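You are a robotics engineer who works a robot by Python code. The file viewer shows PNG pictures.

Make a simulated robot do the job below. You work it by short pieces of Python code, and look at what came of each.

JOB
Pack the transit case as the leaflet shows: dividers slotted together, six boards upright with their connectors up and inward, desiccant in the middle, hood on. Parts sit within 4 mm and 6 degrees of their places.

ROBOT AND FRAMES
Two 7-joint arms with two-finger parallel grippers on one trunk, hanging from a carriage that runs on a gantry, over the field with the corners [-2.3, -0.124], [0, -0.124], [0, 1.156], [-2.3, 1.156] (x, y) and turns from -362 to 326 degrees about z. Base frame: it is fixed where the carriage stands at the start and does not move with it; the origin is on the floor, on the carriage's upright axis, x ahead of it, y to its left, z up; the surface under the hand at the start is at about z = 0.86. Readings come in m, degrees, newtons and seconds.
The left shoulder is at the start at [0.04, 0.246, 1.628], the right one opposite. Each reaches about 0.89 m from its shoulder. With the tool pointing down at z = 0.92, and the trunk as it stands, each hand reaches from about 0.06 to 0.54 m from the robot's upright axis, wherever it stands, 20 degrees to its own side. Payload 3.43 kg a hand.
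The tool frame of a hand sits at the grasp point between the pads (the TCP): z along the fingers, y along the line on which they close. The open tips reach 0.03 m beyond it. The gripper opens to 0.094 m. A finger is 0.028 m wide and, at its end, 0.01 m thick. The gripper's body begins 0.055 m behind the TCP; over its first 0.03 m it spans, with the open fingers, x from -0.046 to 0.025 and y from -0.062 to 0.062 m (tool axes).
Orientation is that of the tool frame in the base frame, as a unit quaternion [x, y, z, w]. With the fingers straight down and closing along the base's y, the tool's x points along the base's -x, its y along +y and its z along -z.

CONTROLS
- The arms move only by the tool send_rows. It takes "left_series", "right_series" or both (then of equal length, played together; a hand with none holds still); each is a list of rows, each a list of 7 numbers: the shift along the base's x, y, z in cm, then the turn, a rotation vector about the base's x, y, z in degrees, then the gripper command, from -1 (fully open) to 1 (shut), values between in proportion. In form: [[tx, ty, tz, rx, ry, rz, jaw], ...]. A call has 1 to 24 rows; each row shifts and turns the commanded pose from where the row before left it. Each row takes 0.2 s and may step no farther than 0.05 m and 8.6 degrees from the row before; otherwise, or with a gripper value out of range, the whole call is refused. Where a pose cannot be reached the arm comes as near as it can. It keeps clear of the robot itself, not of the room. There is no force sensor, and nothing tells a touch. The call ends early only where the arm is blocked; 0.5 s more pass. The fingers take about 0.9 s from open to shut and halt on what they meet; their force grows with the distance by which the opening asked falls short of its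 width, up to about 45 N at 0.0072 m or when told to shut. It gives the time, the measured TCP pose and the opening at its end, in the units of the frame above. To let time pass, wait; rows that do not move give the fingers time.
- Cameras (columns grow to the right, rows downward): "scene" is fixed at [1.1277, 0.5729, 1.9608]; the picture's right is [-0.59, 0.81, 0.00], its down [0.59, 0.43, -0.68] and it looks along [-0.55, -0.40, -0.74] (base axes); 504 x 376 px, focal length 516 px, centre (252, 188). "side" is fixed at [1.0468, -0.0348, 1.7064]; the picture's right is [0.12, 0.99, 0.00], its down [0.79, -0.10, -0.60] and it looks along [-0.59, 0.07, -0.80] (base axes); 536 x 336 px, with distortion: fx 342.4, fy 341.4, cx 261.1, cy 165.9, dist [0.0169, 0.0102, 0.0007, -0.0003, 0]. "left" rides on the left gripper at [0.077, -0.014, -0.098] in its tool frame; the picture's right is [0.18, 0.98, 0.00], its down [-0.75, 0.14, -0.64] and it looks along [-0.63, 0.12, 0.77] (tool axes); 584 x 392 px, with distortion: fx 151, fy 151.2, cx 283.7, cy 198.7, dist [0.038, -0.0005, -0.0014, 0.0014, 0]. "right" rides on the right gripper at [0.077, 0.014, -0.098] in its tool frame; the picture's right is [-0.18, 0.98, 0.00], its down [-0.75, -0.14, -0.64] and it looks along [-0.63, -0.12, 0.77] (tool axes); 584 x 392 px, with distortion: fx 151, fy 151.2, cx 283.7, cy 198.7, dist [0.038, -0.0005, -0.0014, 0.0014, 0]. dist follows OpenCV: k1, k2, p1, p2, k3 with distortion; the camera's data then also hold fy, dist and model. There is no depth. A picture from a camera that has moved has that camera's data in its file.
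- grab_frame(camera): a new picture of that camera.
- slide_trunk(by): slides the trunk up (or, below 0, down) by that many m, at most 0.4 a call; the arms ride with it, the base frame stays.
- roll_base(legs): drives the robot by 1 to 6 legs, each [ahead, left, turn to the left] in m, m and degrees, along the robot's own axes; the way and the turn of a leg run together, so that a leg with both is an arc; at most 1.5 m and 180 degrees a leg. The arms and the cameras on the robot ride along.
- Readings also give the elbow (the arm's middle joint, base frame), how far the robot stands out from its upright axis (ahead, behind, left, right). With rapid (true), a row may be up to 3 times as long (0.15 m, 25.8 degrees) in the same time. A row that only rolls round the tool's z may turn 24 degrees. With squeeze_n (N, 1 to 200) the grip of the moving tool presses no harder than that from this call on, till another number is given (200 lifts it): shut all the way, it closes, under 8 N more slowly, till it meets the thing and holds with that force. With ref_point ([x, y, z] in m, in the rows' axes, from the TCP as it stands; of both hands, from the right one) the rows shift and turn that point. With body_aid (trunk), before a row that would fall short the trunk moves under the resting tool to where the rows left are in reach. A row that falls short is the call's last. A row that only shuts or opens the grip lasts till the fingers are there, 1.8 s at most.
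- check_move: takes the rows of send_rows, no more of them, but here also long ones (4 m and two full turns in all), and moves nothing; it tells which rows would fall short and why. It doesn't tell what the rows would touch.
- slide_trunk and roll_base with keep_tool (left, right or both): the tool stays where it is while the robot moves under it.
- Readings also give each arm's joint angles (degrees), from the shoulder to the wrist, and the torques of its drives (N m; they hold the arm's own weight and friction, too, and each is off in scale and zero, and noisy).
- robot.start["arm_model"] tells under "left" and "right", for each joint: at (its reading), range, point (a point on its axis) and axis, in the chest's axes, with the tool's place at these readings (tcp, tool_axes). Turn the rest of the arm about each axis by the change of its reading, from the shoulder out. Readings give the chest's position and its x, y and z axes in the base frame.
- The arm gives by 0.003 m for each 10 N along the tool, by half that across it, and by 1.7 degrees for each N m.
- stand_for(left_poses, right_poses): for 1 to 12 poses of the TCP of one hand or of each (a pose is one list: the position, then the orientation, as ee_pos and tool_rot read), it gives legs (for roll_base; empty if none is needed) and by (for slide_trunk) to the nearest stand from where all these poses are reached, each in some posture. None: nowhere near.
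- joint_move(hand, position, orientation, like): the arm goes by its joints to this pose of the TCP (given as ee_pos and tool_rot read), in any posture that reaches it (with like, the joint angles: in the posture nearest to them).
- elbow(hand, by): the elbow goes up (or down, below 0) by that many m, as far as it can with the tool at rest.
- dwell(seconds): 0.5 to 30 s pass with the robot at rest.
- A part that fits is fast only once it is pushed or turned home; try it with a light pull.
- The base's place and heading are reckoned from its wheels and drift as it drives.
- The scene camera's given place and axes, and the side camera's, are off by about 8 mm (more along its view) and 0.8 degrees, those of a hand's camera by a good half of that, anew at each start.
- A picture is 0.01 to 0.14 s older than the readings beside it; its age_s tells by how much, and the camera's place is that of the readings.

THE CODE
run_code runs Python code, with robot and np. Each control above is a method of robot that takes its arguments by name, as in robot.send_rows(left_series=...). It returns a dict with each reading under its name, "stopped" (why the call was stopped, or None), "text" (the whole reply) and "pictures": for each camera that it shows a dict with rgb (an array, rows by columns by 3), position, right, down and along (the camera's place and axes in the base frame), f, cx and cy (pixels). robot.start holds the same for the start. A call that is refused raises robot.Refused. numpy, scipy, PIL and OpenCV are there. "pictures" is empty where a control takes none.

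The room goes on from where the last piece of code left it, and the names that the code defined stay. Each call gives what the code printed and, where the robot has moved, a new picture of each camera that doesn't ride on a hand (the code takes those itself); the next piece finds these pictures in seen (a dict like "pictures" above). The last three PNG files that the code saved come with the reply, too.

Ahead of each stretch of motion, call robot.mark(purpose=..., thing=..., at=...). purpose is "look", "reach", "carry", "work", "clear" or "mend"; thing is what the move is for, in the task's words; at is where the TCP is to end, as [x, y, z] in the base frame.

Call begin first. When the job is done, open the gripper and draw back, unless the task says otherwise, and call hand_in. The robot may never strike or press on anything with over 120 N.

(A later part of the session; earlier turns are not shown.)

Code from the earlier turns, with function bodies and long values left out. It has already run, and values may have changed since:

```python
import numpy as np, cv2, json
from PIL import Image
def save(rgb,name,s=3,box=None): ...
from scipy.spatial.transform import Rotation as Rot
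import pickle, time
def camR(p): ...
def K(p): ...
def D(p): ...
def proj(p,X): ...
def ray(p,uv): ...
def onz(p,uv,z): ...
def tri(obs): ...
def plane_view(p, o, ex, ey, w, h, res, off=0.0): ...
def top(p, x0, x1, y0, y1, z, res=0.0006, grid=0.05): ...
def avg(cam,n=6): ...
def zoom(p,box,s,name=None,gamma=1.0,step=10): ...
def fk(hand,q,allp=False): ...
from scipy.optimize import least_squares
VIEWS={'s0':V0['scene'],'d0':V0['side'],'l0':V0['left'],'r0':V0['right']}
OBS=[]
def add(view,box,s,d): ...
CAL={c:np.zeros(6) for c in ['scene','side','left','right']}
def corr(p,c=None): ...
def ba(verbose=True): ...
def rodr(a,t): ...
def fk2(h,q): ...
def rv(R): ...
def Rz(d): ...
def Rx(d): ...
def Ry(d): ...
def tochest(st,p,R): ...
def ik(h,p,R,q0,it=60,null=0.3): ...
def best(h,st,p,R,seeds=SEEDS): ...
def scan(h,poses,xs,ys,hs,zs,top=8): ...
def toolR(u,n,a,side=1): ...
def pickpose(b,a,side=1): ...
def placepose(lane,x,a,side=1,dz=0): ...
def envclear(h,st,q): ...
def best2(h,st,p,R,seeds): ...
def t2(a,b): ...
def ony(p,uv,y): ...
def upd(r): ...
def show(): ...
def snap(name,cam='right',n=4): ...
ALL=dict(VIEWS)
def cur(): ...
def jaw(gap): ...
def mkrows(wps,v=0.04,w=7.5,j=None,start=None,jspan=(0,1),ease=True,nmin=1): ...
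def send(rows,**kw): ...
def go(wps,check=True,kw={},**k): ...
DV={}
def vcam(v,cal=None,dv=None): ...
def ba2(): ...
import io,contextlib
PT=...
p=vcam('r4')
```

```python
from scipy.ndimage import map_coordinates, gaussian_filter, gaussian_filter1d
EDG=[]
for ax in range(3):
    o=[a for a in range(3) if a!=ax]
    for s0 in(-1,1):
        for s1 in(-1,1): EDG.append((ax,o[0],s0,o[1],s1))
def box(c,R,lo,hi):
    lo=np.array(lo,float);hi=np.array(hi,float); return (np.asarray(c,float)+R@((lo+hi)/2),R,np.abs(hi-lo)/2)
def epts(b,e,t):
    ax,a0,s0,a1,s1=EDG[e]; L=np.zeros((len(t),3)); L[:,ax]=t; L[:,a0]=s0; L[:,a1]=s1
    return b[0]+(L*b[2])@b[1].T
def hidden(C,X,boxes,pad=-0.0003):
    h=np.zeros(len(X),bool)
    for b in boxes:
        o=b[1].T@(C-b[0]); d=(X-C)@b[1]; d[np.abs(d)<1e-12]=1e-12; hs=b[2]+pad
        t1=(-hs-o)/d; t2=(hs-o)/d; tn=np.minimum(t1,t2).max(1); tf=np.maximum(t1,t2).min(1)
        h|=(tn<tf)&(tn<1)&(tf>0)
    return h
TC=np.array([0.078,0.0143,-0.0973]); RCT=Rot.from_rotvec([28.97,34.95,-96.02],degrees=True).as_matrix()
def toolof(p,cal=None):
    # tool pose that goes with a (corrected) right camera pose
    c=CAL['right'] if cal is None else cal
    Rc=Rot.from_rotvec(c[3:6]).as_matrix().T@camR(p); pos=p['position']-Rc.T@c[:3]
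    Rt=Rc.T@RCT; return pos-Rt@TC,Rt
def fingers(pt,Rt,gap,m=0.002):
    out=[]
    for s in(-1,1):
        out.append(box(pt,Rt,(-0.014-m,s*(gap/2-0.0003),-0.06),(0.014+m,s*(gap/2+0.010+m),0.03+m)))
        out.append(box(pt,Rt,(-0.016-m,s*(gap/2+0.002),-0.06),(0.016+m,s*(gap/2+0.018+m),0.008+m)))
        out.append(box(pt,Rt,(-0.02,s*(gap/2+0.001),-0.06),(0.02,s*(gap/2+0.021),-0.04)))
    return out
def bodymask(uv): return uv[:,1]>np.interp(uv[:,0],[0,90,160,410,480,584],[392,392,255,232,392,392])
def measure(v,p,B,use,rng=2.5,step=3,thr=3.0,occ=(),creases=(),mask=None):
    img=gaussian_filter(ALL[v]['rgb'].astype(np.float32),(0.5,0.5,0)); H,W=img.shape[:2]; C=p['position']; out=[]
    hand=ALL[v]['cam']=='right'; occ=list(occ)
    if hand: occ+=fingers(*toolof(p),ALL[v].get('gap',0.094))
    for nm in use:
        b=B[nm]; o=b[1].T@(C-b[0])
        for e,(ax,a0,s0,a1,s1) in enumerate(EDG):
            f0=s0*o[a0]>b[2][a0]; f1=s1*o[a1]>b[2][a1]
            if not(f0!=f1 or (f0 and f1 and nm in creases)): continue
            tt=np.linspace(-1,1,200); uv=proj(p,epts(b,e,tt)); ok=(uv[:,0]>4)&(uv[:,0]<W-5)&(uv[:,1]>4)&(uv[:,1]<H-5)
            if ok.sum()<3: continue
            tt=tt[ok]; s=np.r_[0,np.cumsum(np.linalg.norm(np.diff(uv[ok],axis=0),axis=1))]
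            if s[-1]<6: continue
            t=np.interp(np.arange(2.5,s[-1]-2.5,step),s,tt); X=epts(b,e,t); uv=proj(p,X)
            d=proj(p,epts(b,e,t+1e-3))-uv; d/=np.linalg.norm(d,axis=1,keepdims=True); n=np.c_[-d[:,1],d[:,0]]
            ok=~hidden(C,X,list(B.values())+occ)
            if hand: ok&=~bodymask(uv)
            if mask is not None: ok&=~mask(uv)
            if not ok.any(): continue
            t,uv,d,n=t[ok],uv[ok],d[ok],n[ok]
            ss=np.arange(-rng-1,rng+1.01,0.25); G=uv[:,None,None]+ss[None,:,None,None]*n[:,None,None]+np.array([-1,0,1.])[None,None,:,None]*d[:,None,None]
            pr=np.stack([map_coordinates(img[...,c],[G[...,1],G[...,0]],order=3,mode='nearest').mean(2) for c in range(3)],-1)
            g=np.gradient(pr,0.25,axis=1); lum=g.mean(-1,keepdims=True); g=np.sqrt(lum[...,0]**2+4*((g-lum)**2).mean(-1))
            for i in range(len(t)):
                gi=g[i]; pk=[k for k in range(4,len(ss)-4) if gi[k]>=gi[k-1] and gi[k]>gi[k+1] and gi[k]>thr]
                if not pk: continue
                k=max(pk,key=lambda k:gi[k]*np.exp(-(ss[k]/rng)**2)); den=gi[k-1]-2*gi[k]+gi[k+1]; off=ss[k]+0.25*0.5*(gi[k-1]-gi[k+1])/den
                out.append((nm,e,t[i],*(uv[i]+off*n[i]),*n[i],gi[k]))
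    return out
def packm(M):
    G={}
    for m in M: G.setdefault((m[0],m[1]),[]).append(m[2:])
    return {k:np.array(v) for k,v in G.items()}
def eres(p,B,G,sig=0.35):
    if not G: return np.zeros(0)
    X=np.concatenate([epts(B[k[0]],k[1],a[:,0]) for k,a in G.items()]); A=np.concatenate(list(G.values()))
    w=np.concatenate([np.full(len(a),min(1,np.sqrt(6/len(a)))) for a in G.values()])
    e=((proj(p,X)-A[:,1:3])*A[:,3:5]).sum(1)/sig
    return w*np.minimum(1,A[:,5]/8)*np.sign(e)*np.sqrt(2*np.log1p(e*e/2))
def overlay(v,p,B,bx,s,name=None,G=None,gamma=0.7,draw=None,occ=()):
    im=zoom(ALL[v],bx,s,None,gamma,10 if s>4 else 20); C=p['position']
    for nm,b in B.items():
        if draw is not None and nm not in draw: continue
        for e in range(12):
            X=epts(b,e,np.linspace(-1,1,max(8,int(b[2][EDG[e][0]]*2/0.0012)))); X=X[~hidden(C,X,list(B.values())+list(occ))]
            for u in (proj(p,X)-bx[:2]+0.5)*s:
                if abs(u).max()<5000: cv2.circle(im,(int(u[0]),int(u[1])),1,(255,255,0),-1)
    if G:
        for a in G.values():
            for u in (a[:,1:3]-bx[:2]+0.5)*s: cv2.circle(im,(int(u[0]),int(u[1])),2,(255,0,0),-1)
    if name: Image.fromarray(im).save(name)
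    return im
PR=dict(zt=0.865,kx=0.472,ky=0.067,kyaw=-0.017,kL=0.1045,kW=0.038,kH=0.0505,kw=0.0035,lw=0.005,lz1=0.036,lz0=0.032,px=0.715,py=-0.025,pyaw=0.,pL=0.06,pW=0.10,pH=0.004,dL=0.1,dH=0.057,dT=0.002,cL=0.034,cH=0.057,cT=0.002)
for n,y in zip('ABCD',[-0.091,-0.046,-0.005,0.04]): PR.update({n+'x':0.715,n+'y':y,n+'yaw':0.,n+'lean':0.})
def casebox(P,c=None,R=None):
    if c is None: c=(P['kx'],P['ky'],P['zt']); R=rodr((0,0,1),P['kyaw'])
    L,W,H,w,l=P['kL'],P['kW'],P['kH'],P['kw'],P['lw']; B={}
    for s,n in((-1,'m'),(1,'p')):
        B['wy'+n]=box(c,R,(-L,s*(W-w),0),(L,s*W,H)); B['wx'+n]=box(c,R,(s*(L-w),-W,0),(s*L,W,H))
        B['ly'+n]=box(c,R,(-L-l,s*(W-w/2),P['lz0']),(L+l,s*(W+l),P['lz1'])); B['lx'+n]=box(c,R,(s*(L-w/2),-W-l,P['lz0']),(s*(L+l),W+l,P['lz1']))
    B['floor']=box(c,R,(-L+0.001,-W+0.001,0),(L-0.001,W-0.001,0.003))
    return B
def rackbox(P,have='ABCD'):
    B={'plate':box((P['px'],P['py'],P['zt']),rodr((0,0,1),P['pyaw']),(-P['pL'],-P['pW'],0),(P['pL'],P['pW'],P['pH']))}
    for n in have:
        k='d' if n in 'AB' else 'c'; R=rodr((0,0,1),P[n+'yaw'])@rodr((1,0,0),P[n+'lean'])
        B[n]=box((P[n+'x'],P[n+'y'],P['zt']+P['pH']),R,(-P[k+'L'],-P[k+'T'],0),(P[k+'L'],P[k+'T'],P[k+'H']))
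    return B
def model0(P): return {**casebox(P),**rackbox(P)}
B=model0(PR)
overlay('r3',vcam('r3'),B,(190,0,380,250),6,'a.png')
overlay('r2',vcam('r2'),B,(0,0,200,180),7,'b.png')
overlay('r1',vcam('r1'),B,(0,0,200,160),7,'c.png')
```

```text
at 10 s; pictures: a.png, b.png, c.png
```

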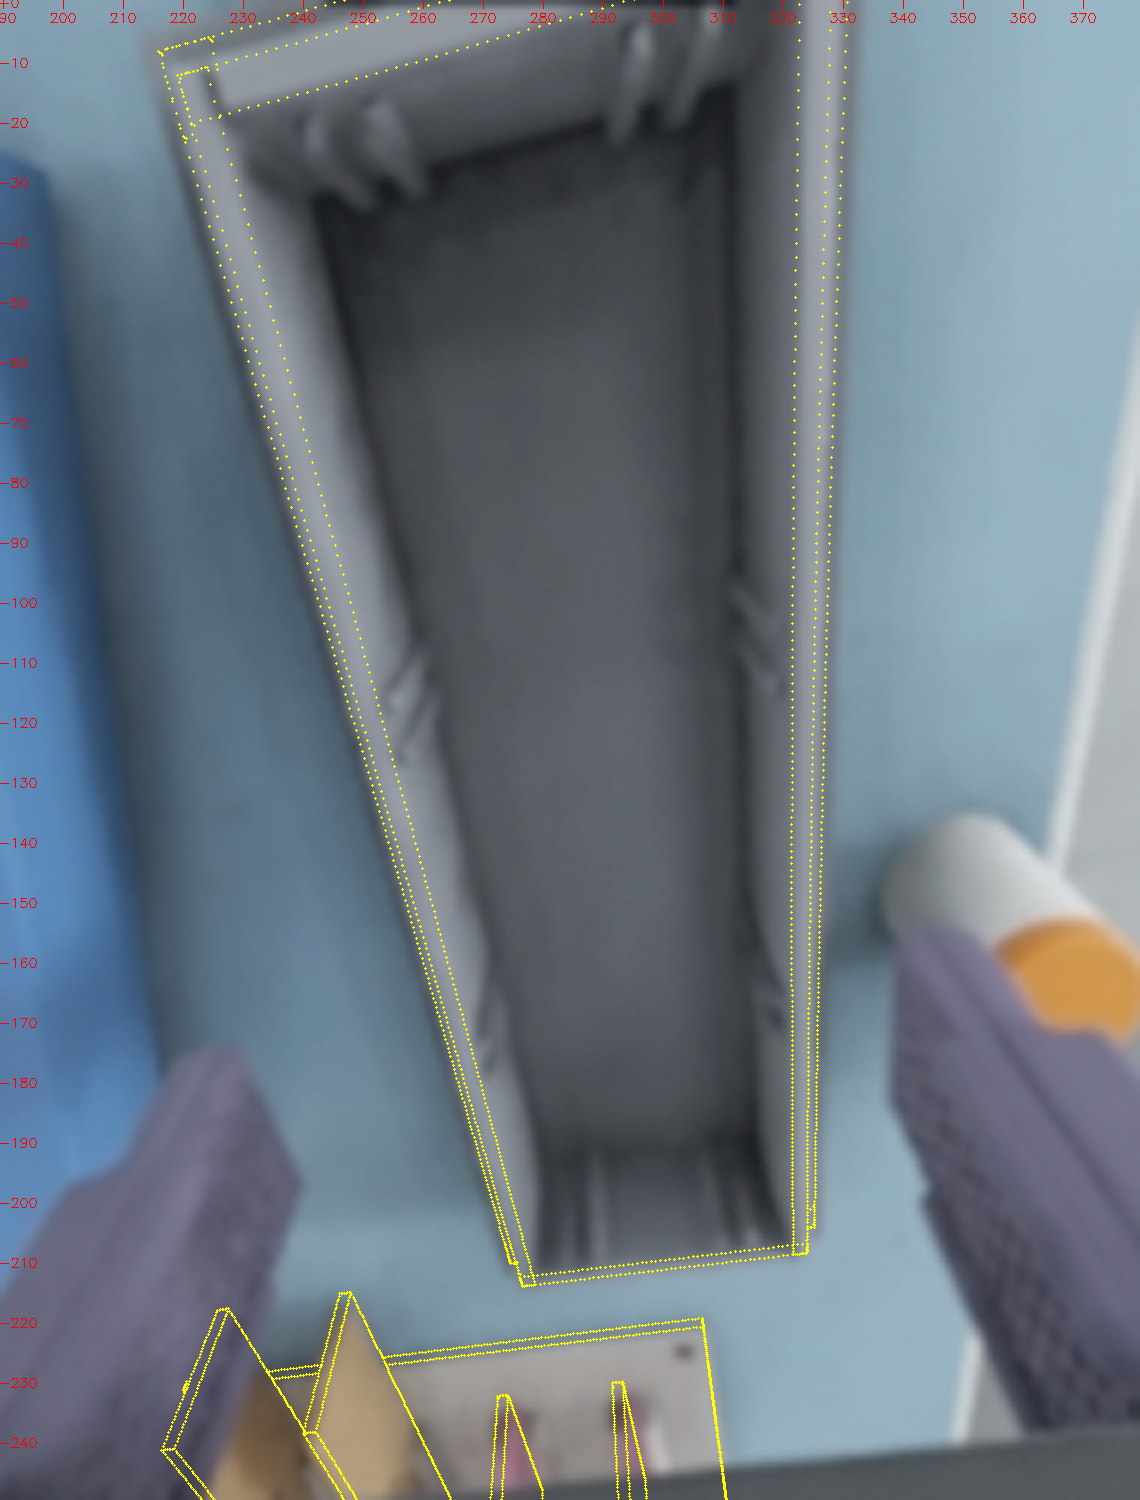

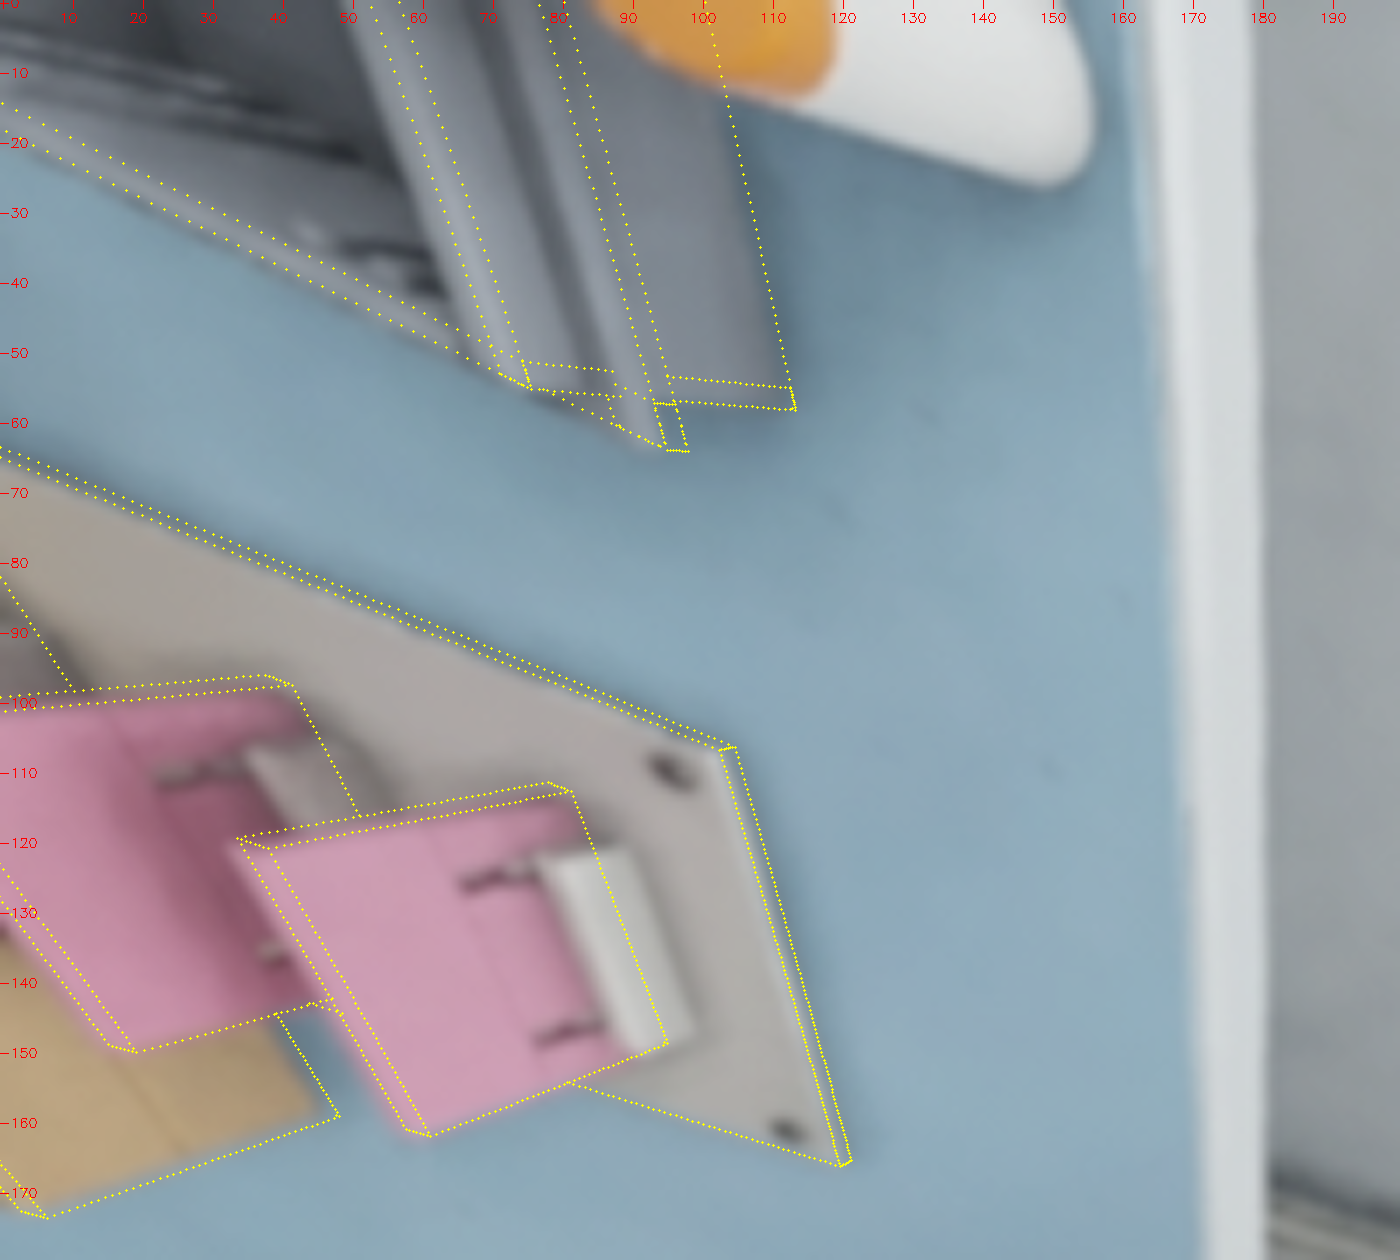

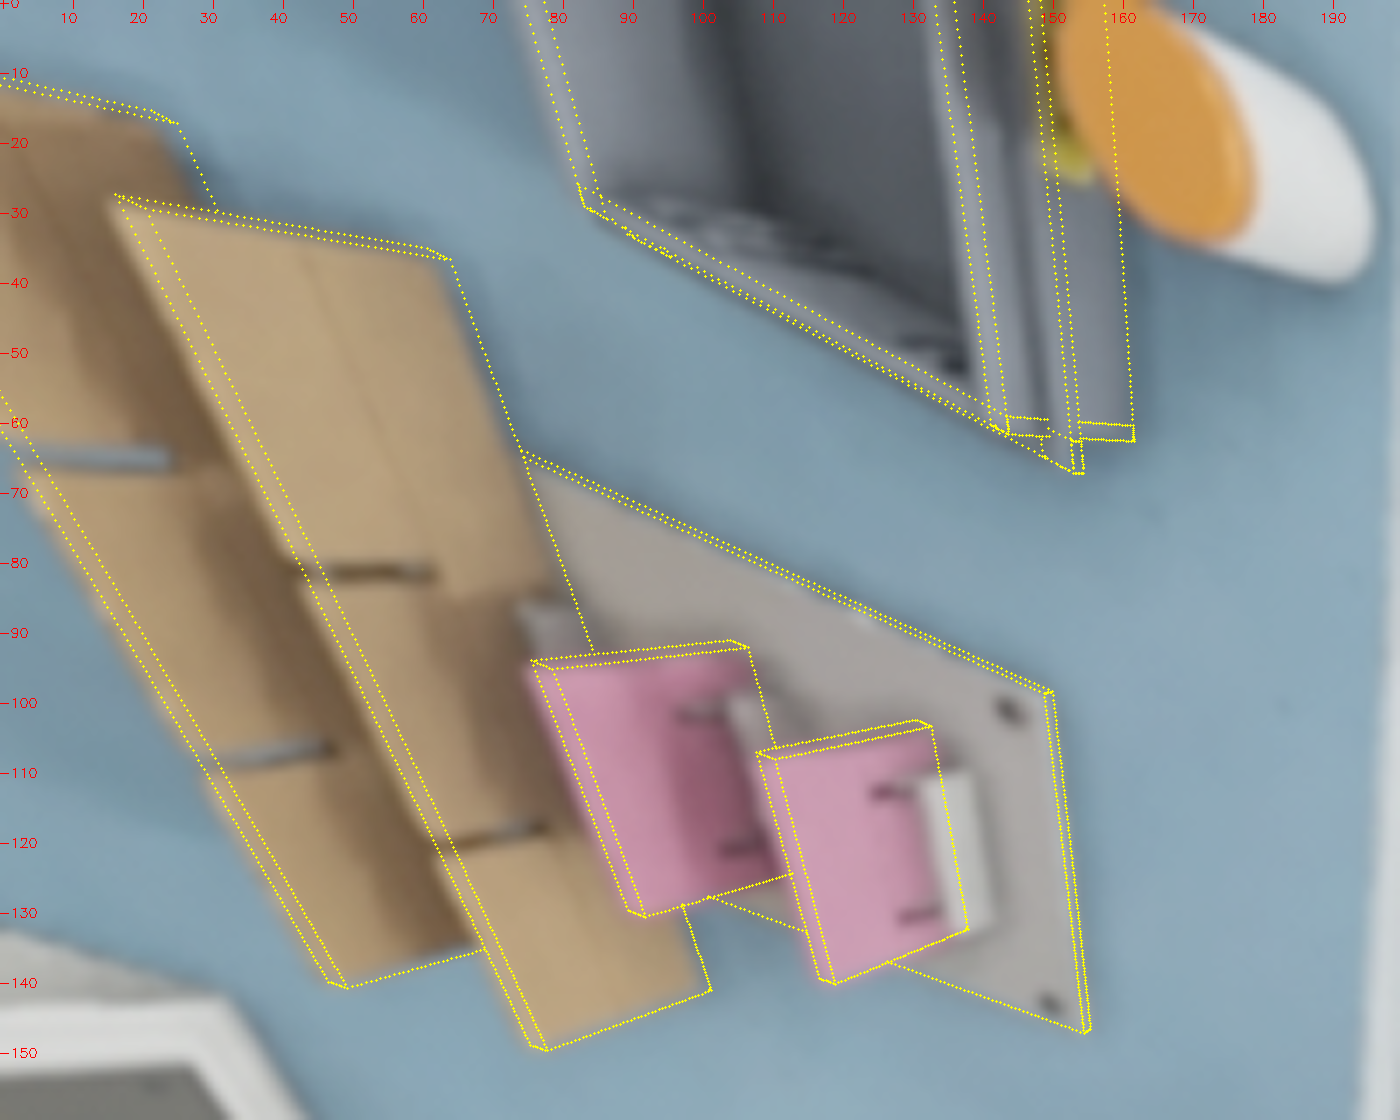

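```python
def holders(P):
    return [box((P[n+'x'],P[n+'y'],P['zt']),np.eye(3),(-0.029,-0.011,0),(0.029,0.011,0.023)) for n in 'ABCD']
SIG0=dict(zt=.01,kx=.01,ky=.01,kyaw=.05,kL=.003,kW=.003,kH=.003,kw=.001,lw=.002,lz1=.003,lz0=.003,px=.01,py=.01,pyaw=.02,pL=.003,pW=.003,pH=.002,dL=.003,dH=.003,dT=.0006,cL=.003,cH=.003,cT=.0006)
for n in 'ABCD': SIG0.update({n+'x':.005,n+'y':.005,n+'yaw':.02,n+'lean':.03})
def jointfit(models,GS,sig,pts=True,cams=('scene','side','left','right'),vs=None,extra=None,verbose=True):
    keys=list(sig); hv=[v for v in GS if ALL[v]['cam'] in('left','right')]
    names=[k for k in PT if (k.startswith('scr') or k in('leaf_p',)) ] if pts else []
    n1=6*len(cams); n2=n1+6*len(hv); n3=n2+len(keys); P0=dict(PR)
    def unp(x):
        cal={**CAL,**{c:x[6*i:6*i+6] for i,c in enumerate(cams)}}; dv={v:x[n1+6*i:n1+6*i+6] for i,v in enumerate(hv)}
        return cal,dv,{**PR,**dict(zip(keys,x[n2:n3]))},x[n3:].reshape(-1,3)
    def res(x):
        cal,dv,P,X=unp(x); out=[]; cache={}
        for v,G in GS.items():
            f=models[v]
            if f not in cache: cache[f]=f(P)
            p=vcam(v,cal[ALL[v]['cam']],dv.get(v,np.zeros(6))); B=cache[f]
            if callable(B): B=B(*toolof(p,cal['right']),v)
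            out.append(eres(p,B,G))
            o=[(names.index(k),uv) for vv,k,uv in OBS if vv==v and k in names]
            if o: out.append(((proj(p,X[[i for i,_ in o]])-np.array([u for _,u in o]))/0.25).ravel())
        for c in cams:
            s=1 if c in('scene','side') else 0.55
            out.append(cal[c][:3]/(0.006*s)); out.append(cal[c][3:]/(np.radians(0.55)*s))
        for v in hv:
            s=3 if v in('r0','l0') else 1
            out.append(dv[v][:3]/0.0007/s); out.append(dv[v][3:]/np.radians(0.1)/s)
        out.append(np.array([(P[k]-P0[k])/sig[k] for k in keys]))
        if extra: out.append(extra(P,cal))
        if names: out.append((X-np.array([PT[k] for k in names])).ravel()/0.02)
        return np.concatenate(out)
    x0=np.concatenate([CAL[c] for c in cams]+[DV.get(v,np.zeros(6)) for v in hv]+[[PR[k] for k in keys]]+[PT[k] for k in names])
    r=least_squares(res,x0,x_scale=0.001,max_nfev=15)
    cal,dv,P,X=unp(r.x); CAL.update(cal); DV.update(dv); PR.update(P); PT.update(dict(zip(names,X)))
    sd=np.sqrt(np.diag(np.linalg.inv(r.jac.T@r.jac)))
    if verbose:
        print('cost',r.cost,len(r.fun))
        for i,c in enumerate(cams): print(c,np.round(CAL[c][:3]*1000,1),np.round(np.degrees(CAL[c][3:]),2),np.round(sd[6*i:6*i+3]*1000,1))
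        for v in hv: print(v,np.round(DV[v][:3]*1000,1),np.round(np.degrees(DV[v][3:]),2))
        print(', '.join('%s %.4f(%.1f)'%(k,PR[k],1000*s) for k,s in zip(keys,sd[n2:n3])))
PR.update(lz1=0.040,lz0=0.037,kH=0.052,kW=0.0375)
desb=box((0.504,0.148,0.865),np.eye(3),(-0.017,-0.017,0),(0.017,0.017,0.068))
def dropc(G,P):
    # the cross dividers taper near the foot: keep the top edges and the upper part of their sides
    out={}
    for k,a in G.items():
        ax,a0,s0,a1,s1=EDG[k[1]]
        if k[0] in 'CD':
            if ax==2: a=a[a[:,0]>-0.1]
            elif s1<0: continue
        if k[0][0]=='w' and ax!=2 and s1<0: continue
        if len(a): out[k]=a
    return out
t0=time.time()
for it,rng in enumerate([3,2,1.5]):
    B=model0(PR); GS={}
    for v in ['s0','d0','l0','r0','r1','r2','r3','r4']:
        occ=holders(PR)+[desb]; mask=None
        if v=='l0': mask=lambda uv: uv[:,1]>152
        GS[v]=dropc(packm(measure(v,vcam(v),B,[k for k in B if k!='floor'],rng if v[0]=='r' else min(rng,1.5),occ=occ,creases=('wxm','wxp','wyp','wym') if v in('r3',) else (),mask=mask)),PR)
    jointfit({v:model0 for v in GS},GS,SIG0,verbose=it==2)
print(time.time()-t0)
B=model0(PR)
overlay('r3',vcam('r3'),B,(190,0,380,250),6,'a.png',GS['r3'])
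overlay('r2',vcam('r2'),B,(0,0,200,180),7,'b.png',GS['r2'])
p=vcam('r4'); pt,Rt=toolof(p); g=ALL['r4']['gap']
FB={str(s):box(pt,Rt,(-0.014,s*g/2,-0.04),(0.014,s*(g/2+0.01),0.03)) for s in(-1,1)}
overlay('r4',p,{**B,**FB},(190,30,400,250),6.5,'c.png',GS['r4']); print(pt)
```

```text
cost 324.5895557690816 2426
scene [-7.6 -5.2 -1.2] [ 0.59 -0.34 -0.33] [3.7 3.9 3. ]
side [2.9 6.4 2.7] [-0.19  0.18  0.29] [3.2 3.5 2.6]
left [-0.2  3.8 -5.2] [ 0.18 -0.06 -0.29] [2.1 2.4 2.3]
right [ 0.5 -3.9  4.2] [ 0.35 -0.06  0.24] [1.2 1.7 1.9]
l0 [-0.2 -0.1  2.6] [ 0.26 -0.13 -0.18]
r0 [-3.2  1.1  3.1] [-0.03 -0.14 -0.06]
r1 [ 0.4 -0.5 -0.5] [ 0.   -0.03 -0.1 ]
r2 [-0.5  0.7  0.7] [-0.05 -0.13  0.14]
r3 [ 0.4 -0.7 -0.7] [-0.05  0.04 -0.06]
r4 [-0.   0.4 -0.1] [0.16 0.04 0.04]
zt 0.8664(2.3), kx 0.4736(1.2), ky 0.0691(1.2), kyaw -0.0163(2.3), kL 0.1041(0.3), kW 0.0377(0.1), kH 0.0489(0.4), kw 0.0039(0.1), lw 0.0053(0.1), lz1 0.0351(0.6), lz0 0.0324(0.4), px 0.7162(1.4), py -0.0207(1.4), pyaw 0.0038(2.7), pL 0.0590(0.2), pW 0.0992(0.3), pH 0.0033(0.4), dL 0.0989(0.2), dH 0.0563(0.3), dT 0.0015(0.1), cL 0.0323(0.2), cH 0.0562(0.4), cT 0.0026(0.2), Ax 0.7164(1.4), Ay -0.0882(1.5), Ayaw 0.0035(2.5), Alean 0.0040(5.4), Bx 0.7165(1.4), By -0.0431(1.4), Byaw 0.0035(2.3), Blean 0.0056(4.9), Cx 0.7164(1.4), Cy 0.0008(1.5), Cyaw 0.0156(5.8), Clean 0.0364(11.8), Dx 0.7164(1.4), Dy 0.0466(1.5), Dyaw 0.0108(4.2), Dlean 0.0605(10.8)
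77.20753526687622
[ 0.70944407 -0.04432314  0.98537687]
at 10 s; pictures: a.png, b.png, c.png
```

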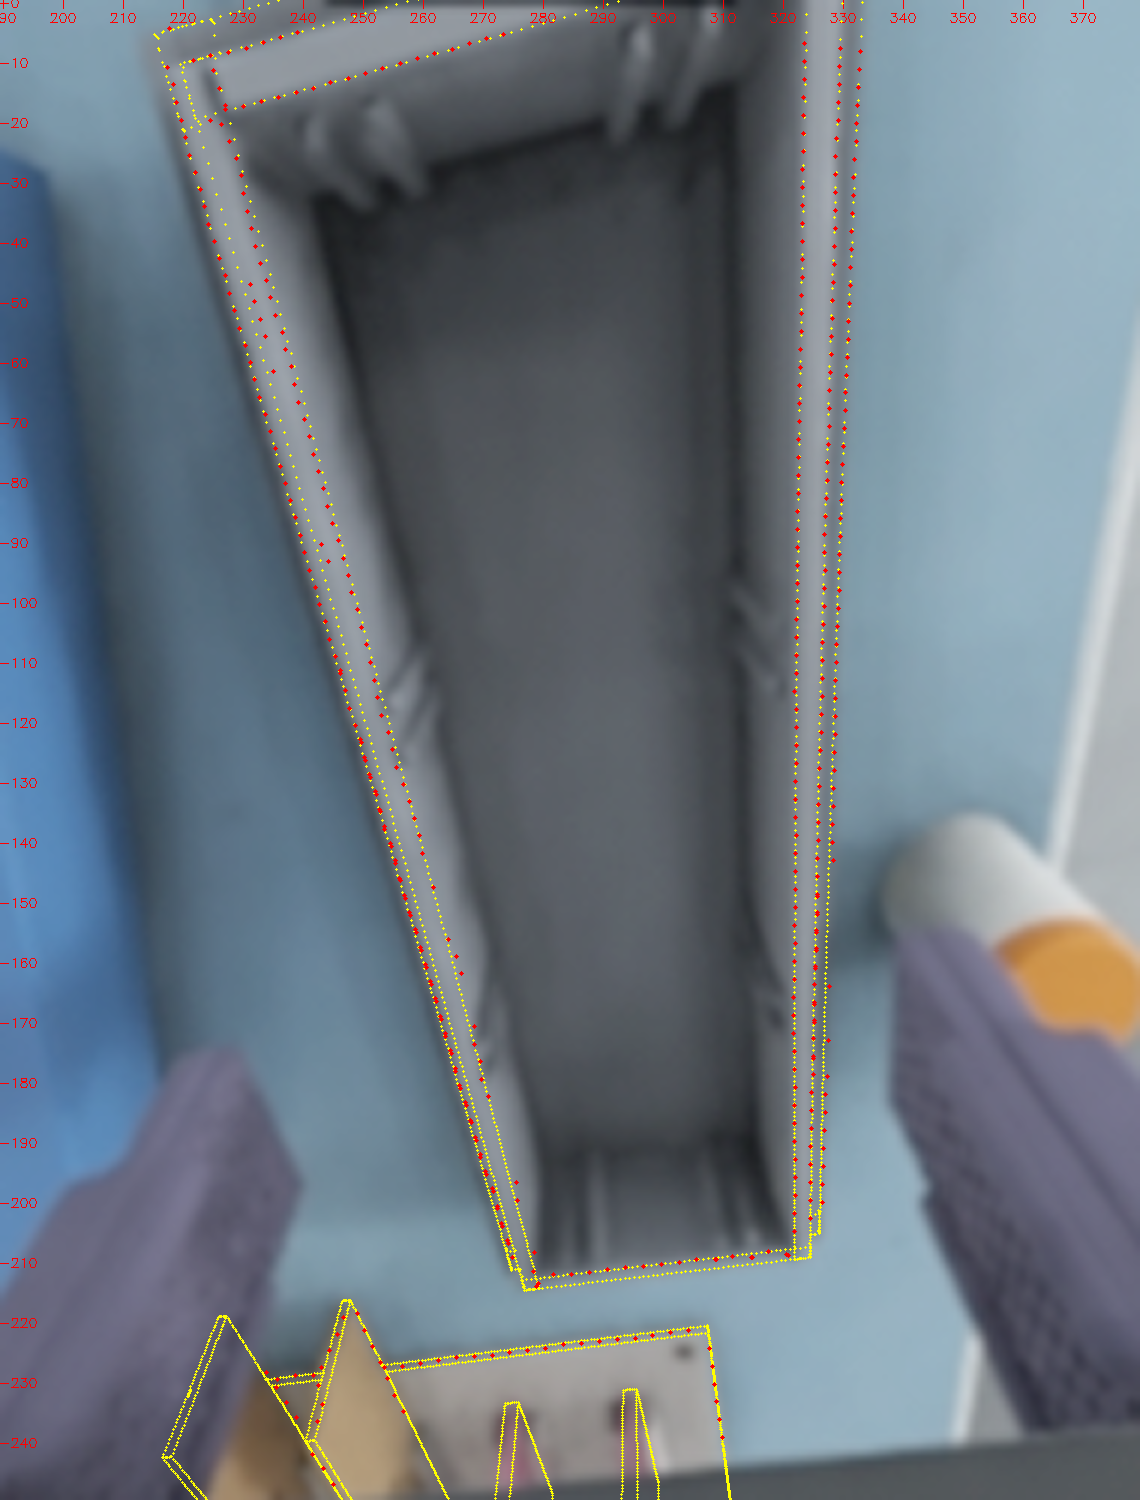

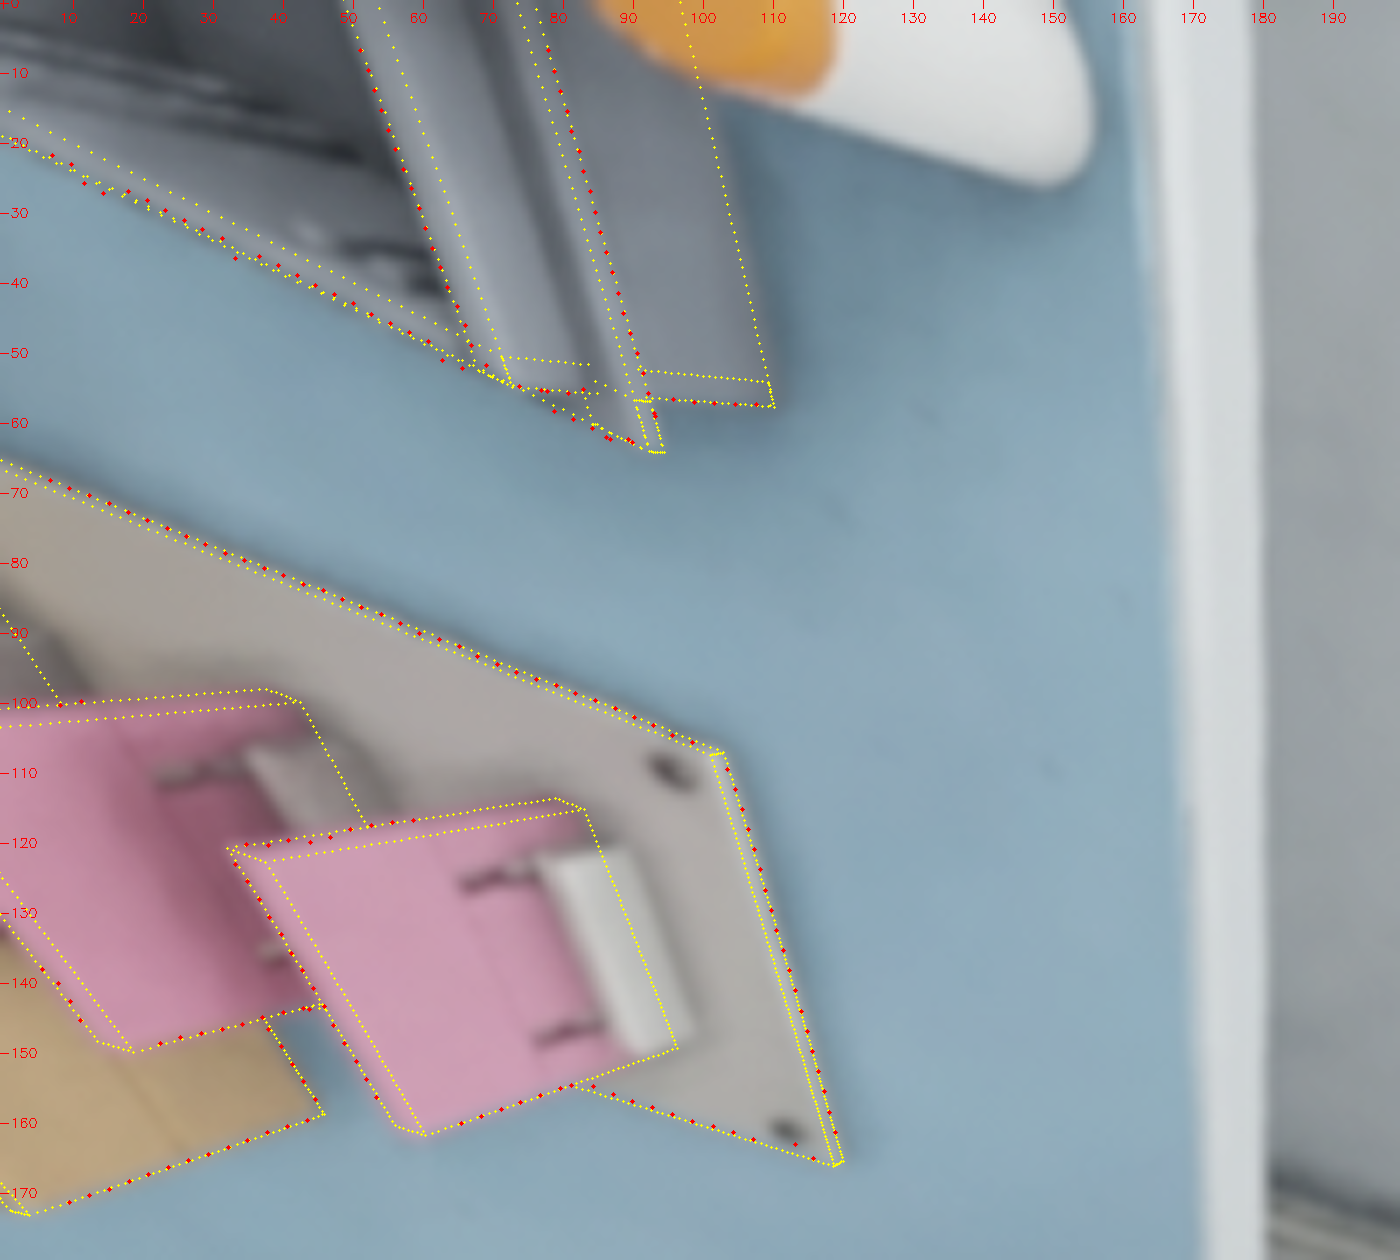

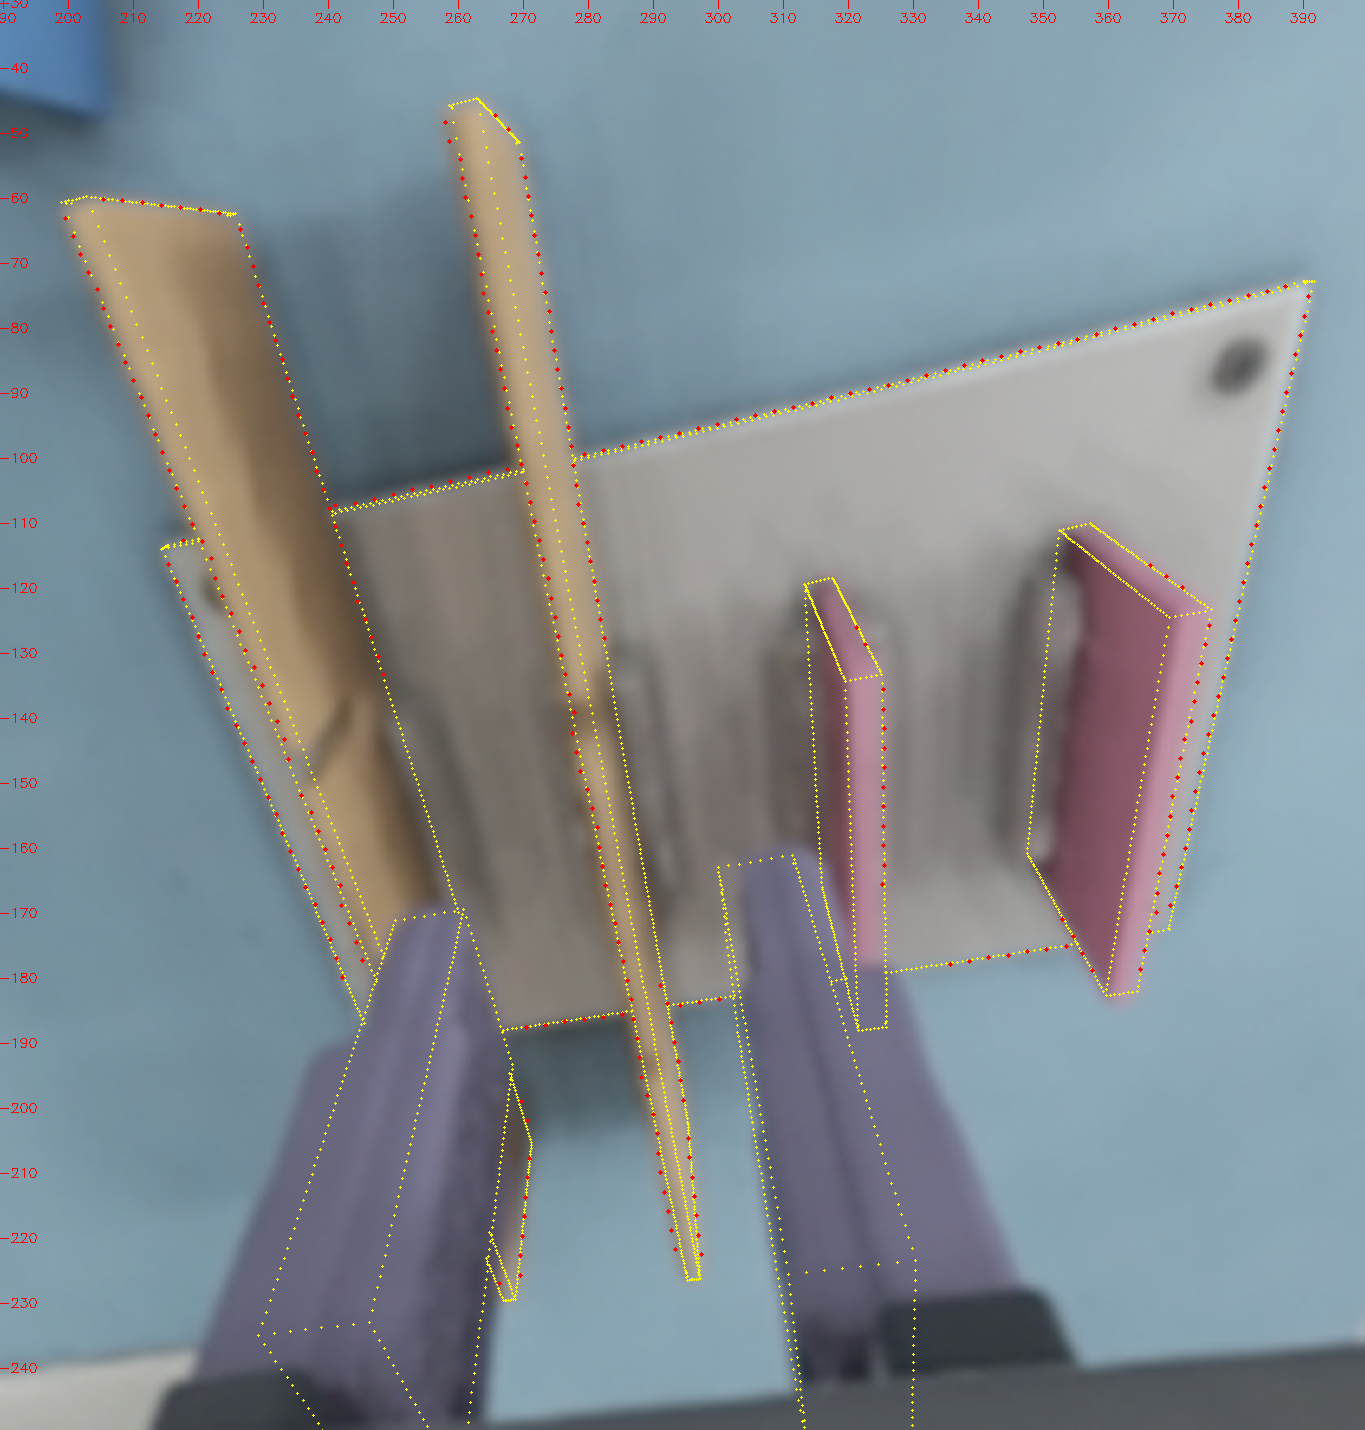

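```python
def caseframe(P=None):
    P=PR if P is None else P
    return np.array([P['kx'],P['ky'],P['zt']]),rodr((0,0,1),P['kyaw'])
def sample(v,p,X,order=3):
    uv=proj(p,X); img=ALL[v]['rgb'].astype(np.float32)
    return np.stack([map_coordinates(img[...,c],[uv[...,1],uv[...,0]],order=order,mode='nearest') for c in range(3)],-1)
def plot(xs,curves,name=None,W=1400,H=330,step=2):
    im=np.full((H,W,3),255,np.uint8); lo=min(c.min() for c,_ in curves); hi=max(c.max() for c,_ in curves)
    X=(xs-xs[0])/(xs[-1]-xs[0])*(W-1)
    for t in np.arange(np.ceil(xs[0]/step)*step,xs[-1],step):
        c=int((t-xs[0])/(xs[-1]-xs[0])*(W-1)); cv2.line(im,(c,0),(c,H),(215,215,215),1); cv2.putText(im,'%g'%round(t,1),(c-10,H-4),0,0.35,(0,0,0),1)
    for c,col in curves: cv2.polylines(im,[np.c_[X,(H-20)-(c-lo)/(hi-lo+1e-9)*(H-30)].astype(np.int32)],False,col,1,cv2.LINE_AA)
    if name: Image.fromarray(im).save(name)
    return im
def prof(v,p,c,R,ax,xs,fixed_rng,z,n=20):
    L=np.zeros((len(xs),n,3)); L[...,ax]=xs[:,None]/1000; L[...,1-ax]=np.linspace(*fixed_rng,n)[None]/1000; L[...,2]=z
    return sample(v,p,c+L@R.T).mean(1)
def pl3(xs,pr,**k): return plot(xs,[(pr[:,0],(255,0,0)),(pr[:,1],(0,160,0)),(pr[:,2],(0,0,255))],**k)
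c,R=caseframe(); p=vcam('r3'); xs=np.arange(-48,48,0.2)
Image.fromarray(np.vstack([pl3(xs,prof('r3',p,c,R,1,xs,rg,PR['kH'])) for rg in [(-92,-80),(-70,-45),(-20,15),(50,80)]])).save('a.png')
xs=np.arange(-30,30,0.1)
def profwall(v,p,c,R,xw,zs,xs):
    L=np.zeros((len(xs),12,3)); L[...,0]=xw; L[...,1]=xs[:,None]/1000; L[...,2]=np.linspace(*zs,12)[None]
    return sample(v,p,c+L@R.T).mean(1)
im1=plane_view(p,c+R@[0.099,-0.042,0.06],R[:,1],[0,0,-1],0.084,0.065,0.0001)
im2=plane_view(p,c+R@[-0.108,-0.042,0.043],R[:,1],R[:,0],0.084,0.025,0.0001)
im=np.vstack([im1,im2]); im=((im.astype(float)-20)*2.2).clip(0,255).astype(np.uint8)
for y in range(-40,41,5): cv2.line(im,(420+y*10,0),(420+y*10,12),(255,0,0),1); cv2.putText(im,str(y),(410+y*10,26),0,0.45,(255,0,0),1);cv2.line(im,(420+y*10,650),(420+y*10,662),(255,0,0),1)
for z in range(0,60,5): cv2.putText(im,'- %d'%z,(0,604-z*10),0,0.45,(255,0,0),1)
Image.fromarray(im).save('b.png')
```

```text
at 10 s; pictures: a.png, b.png
```

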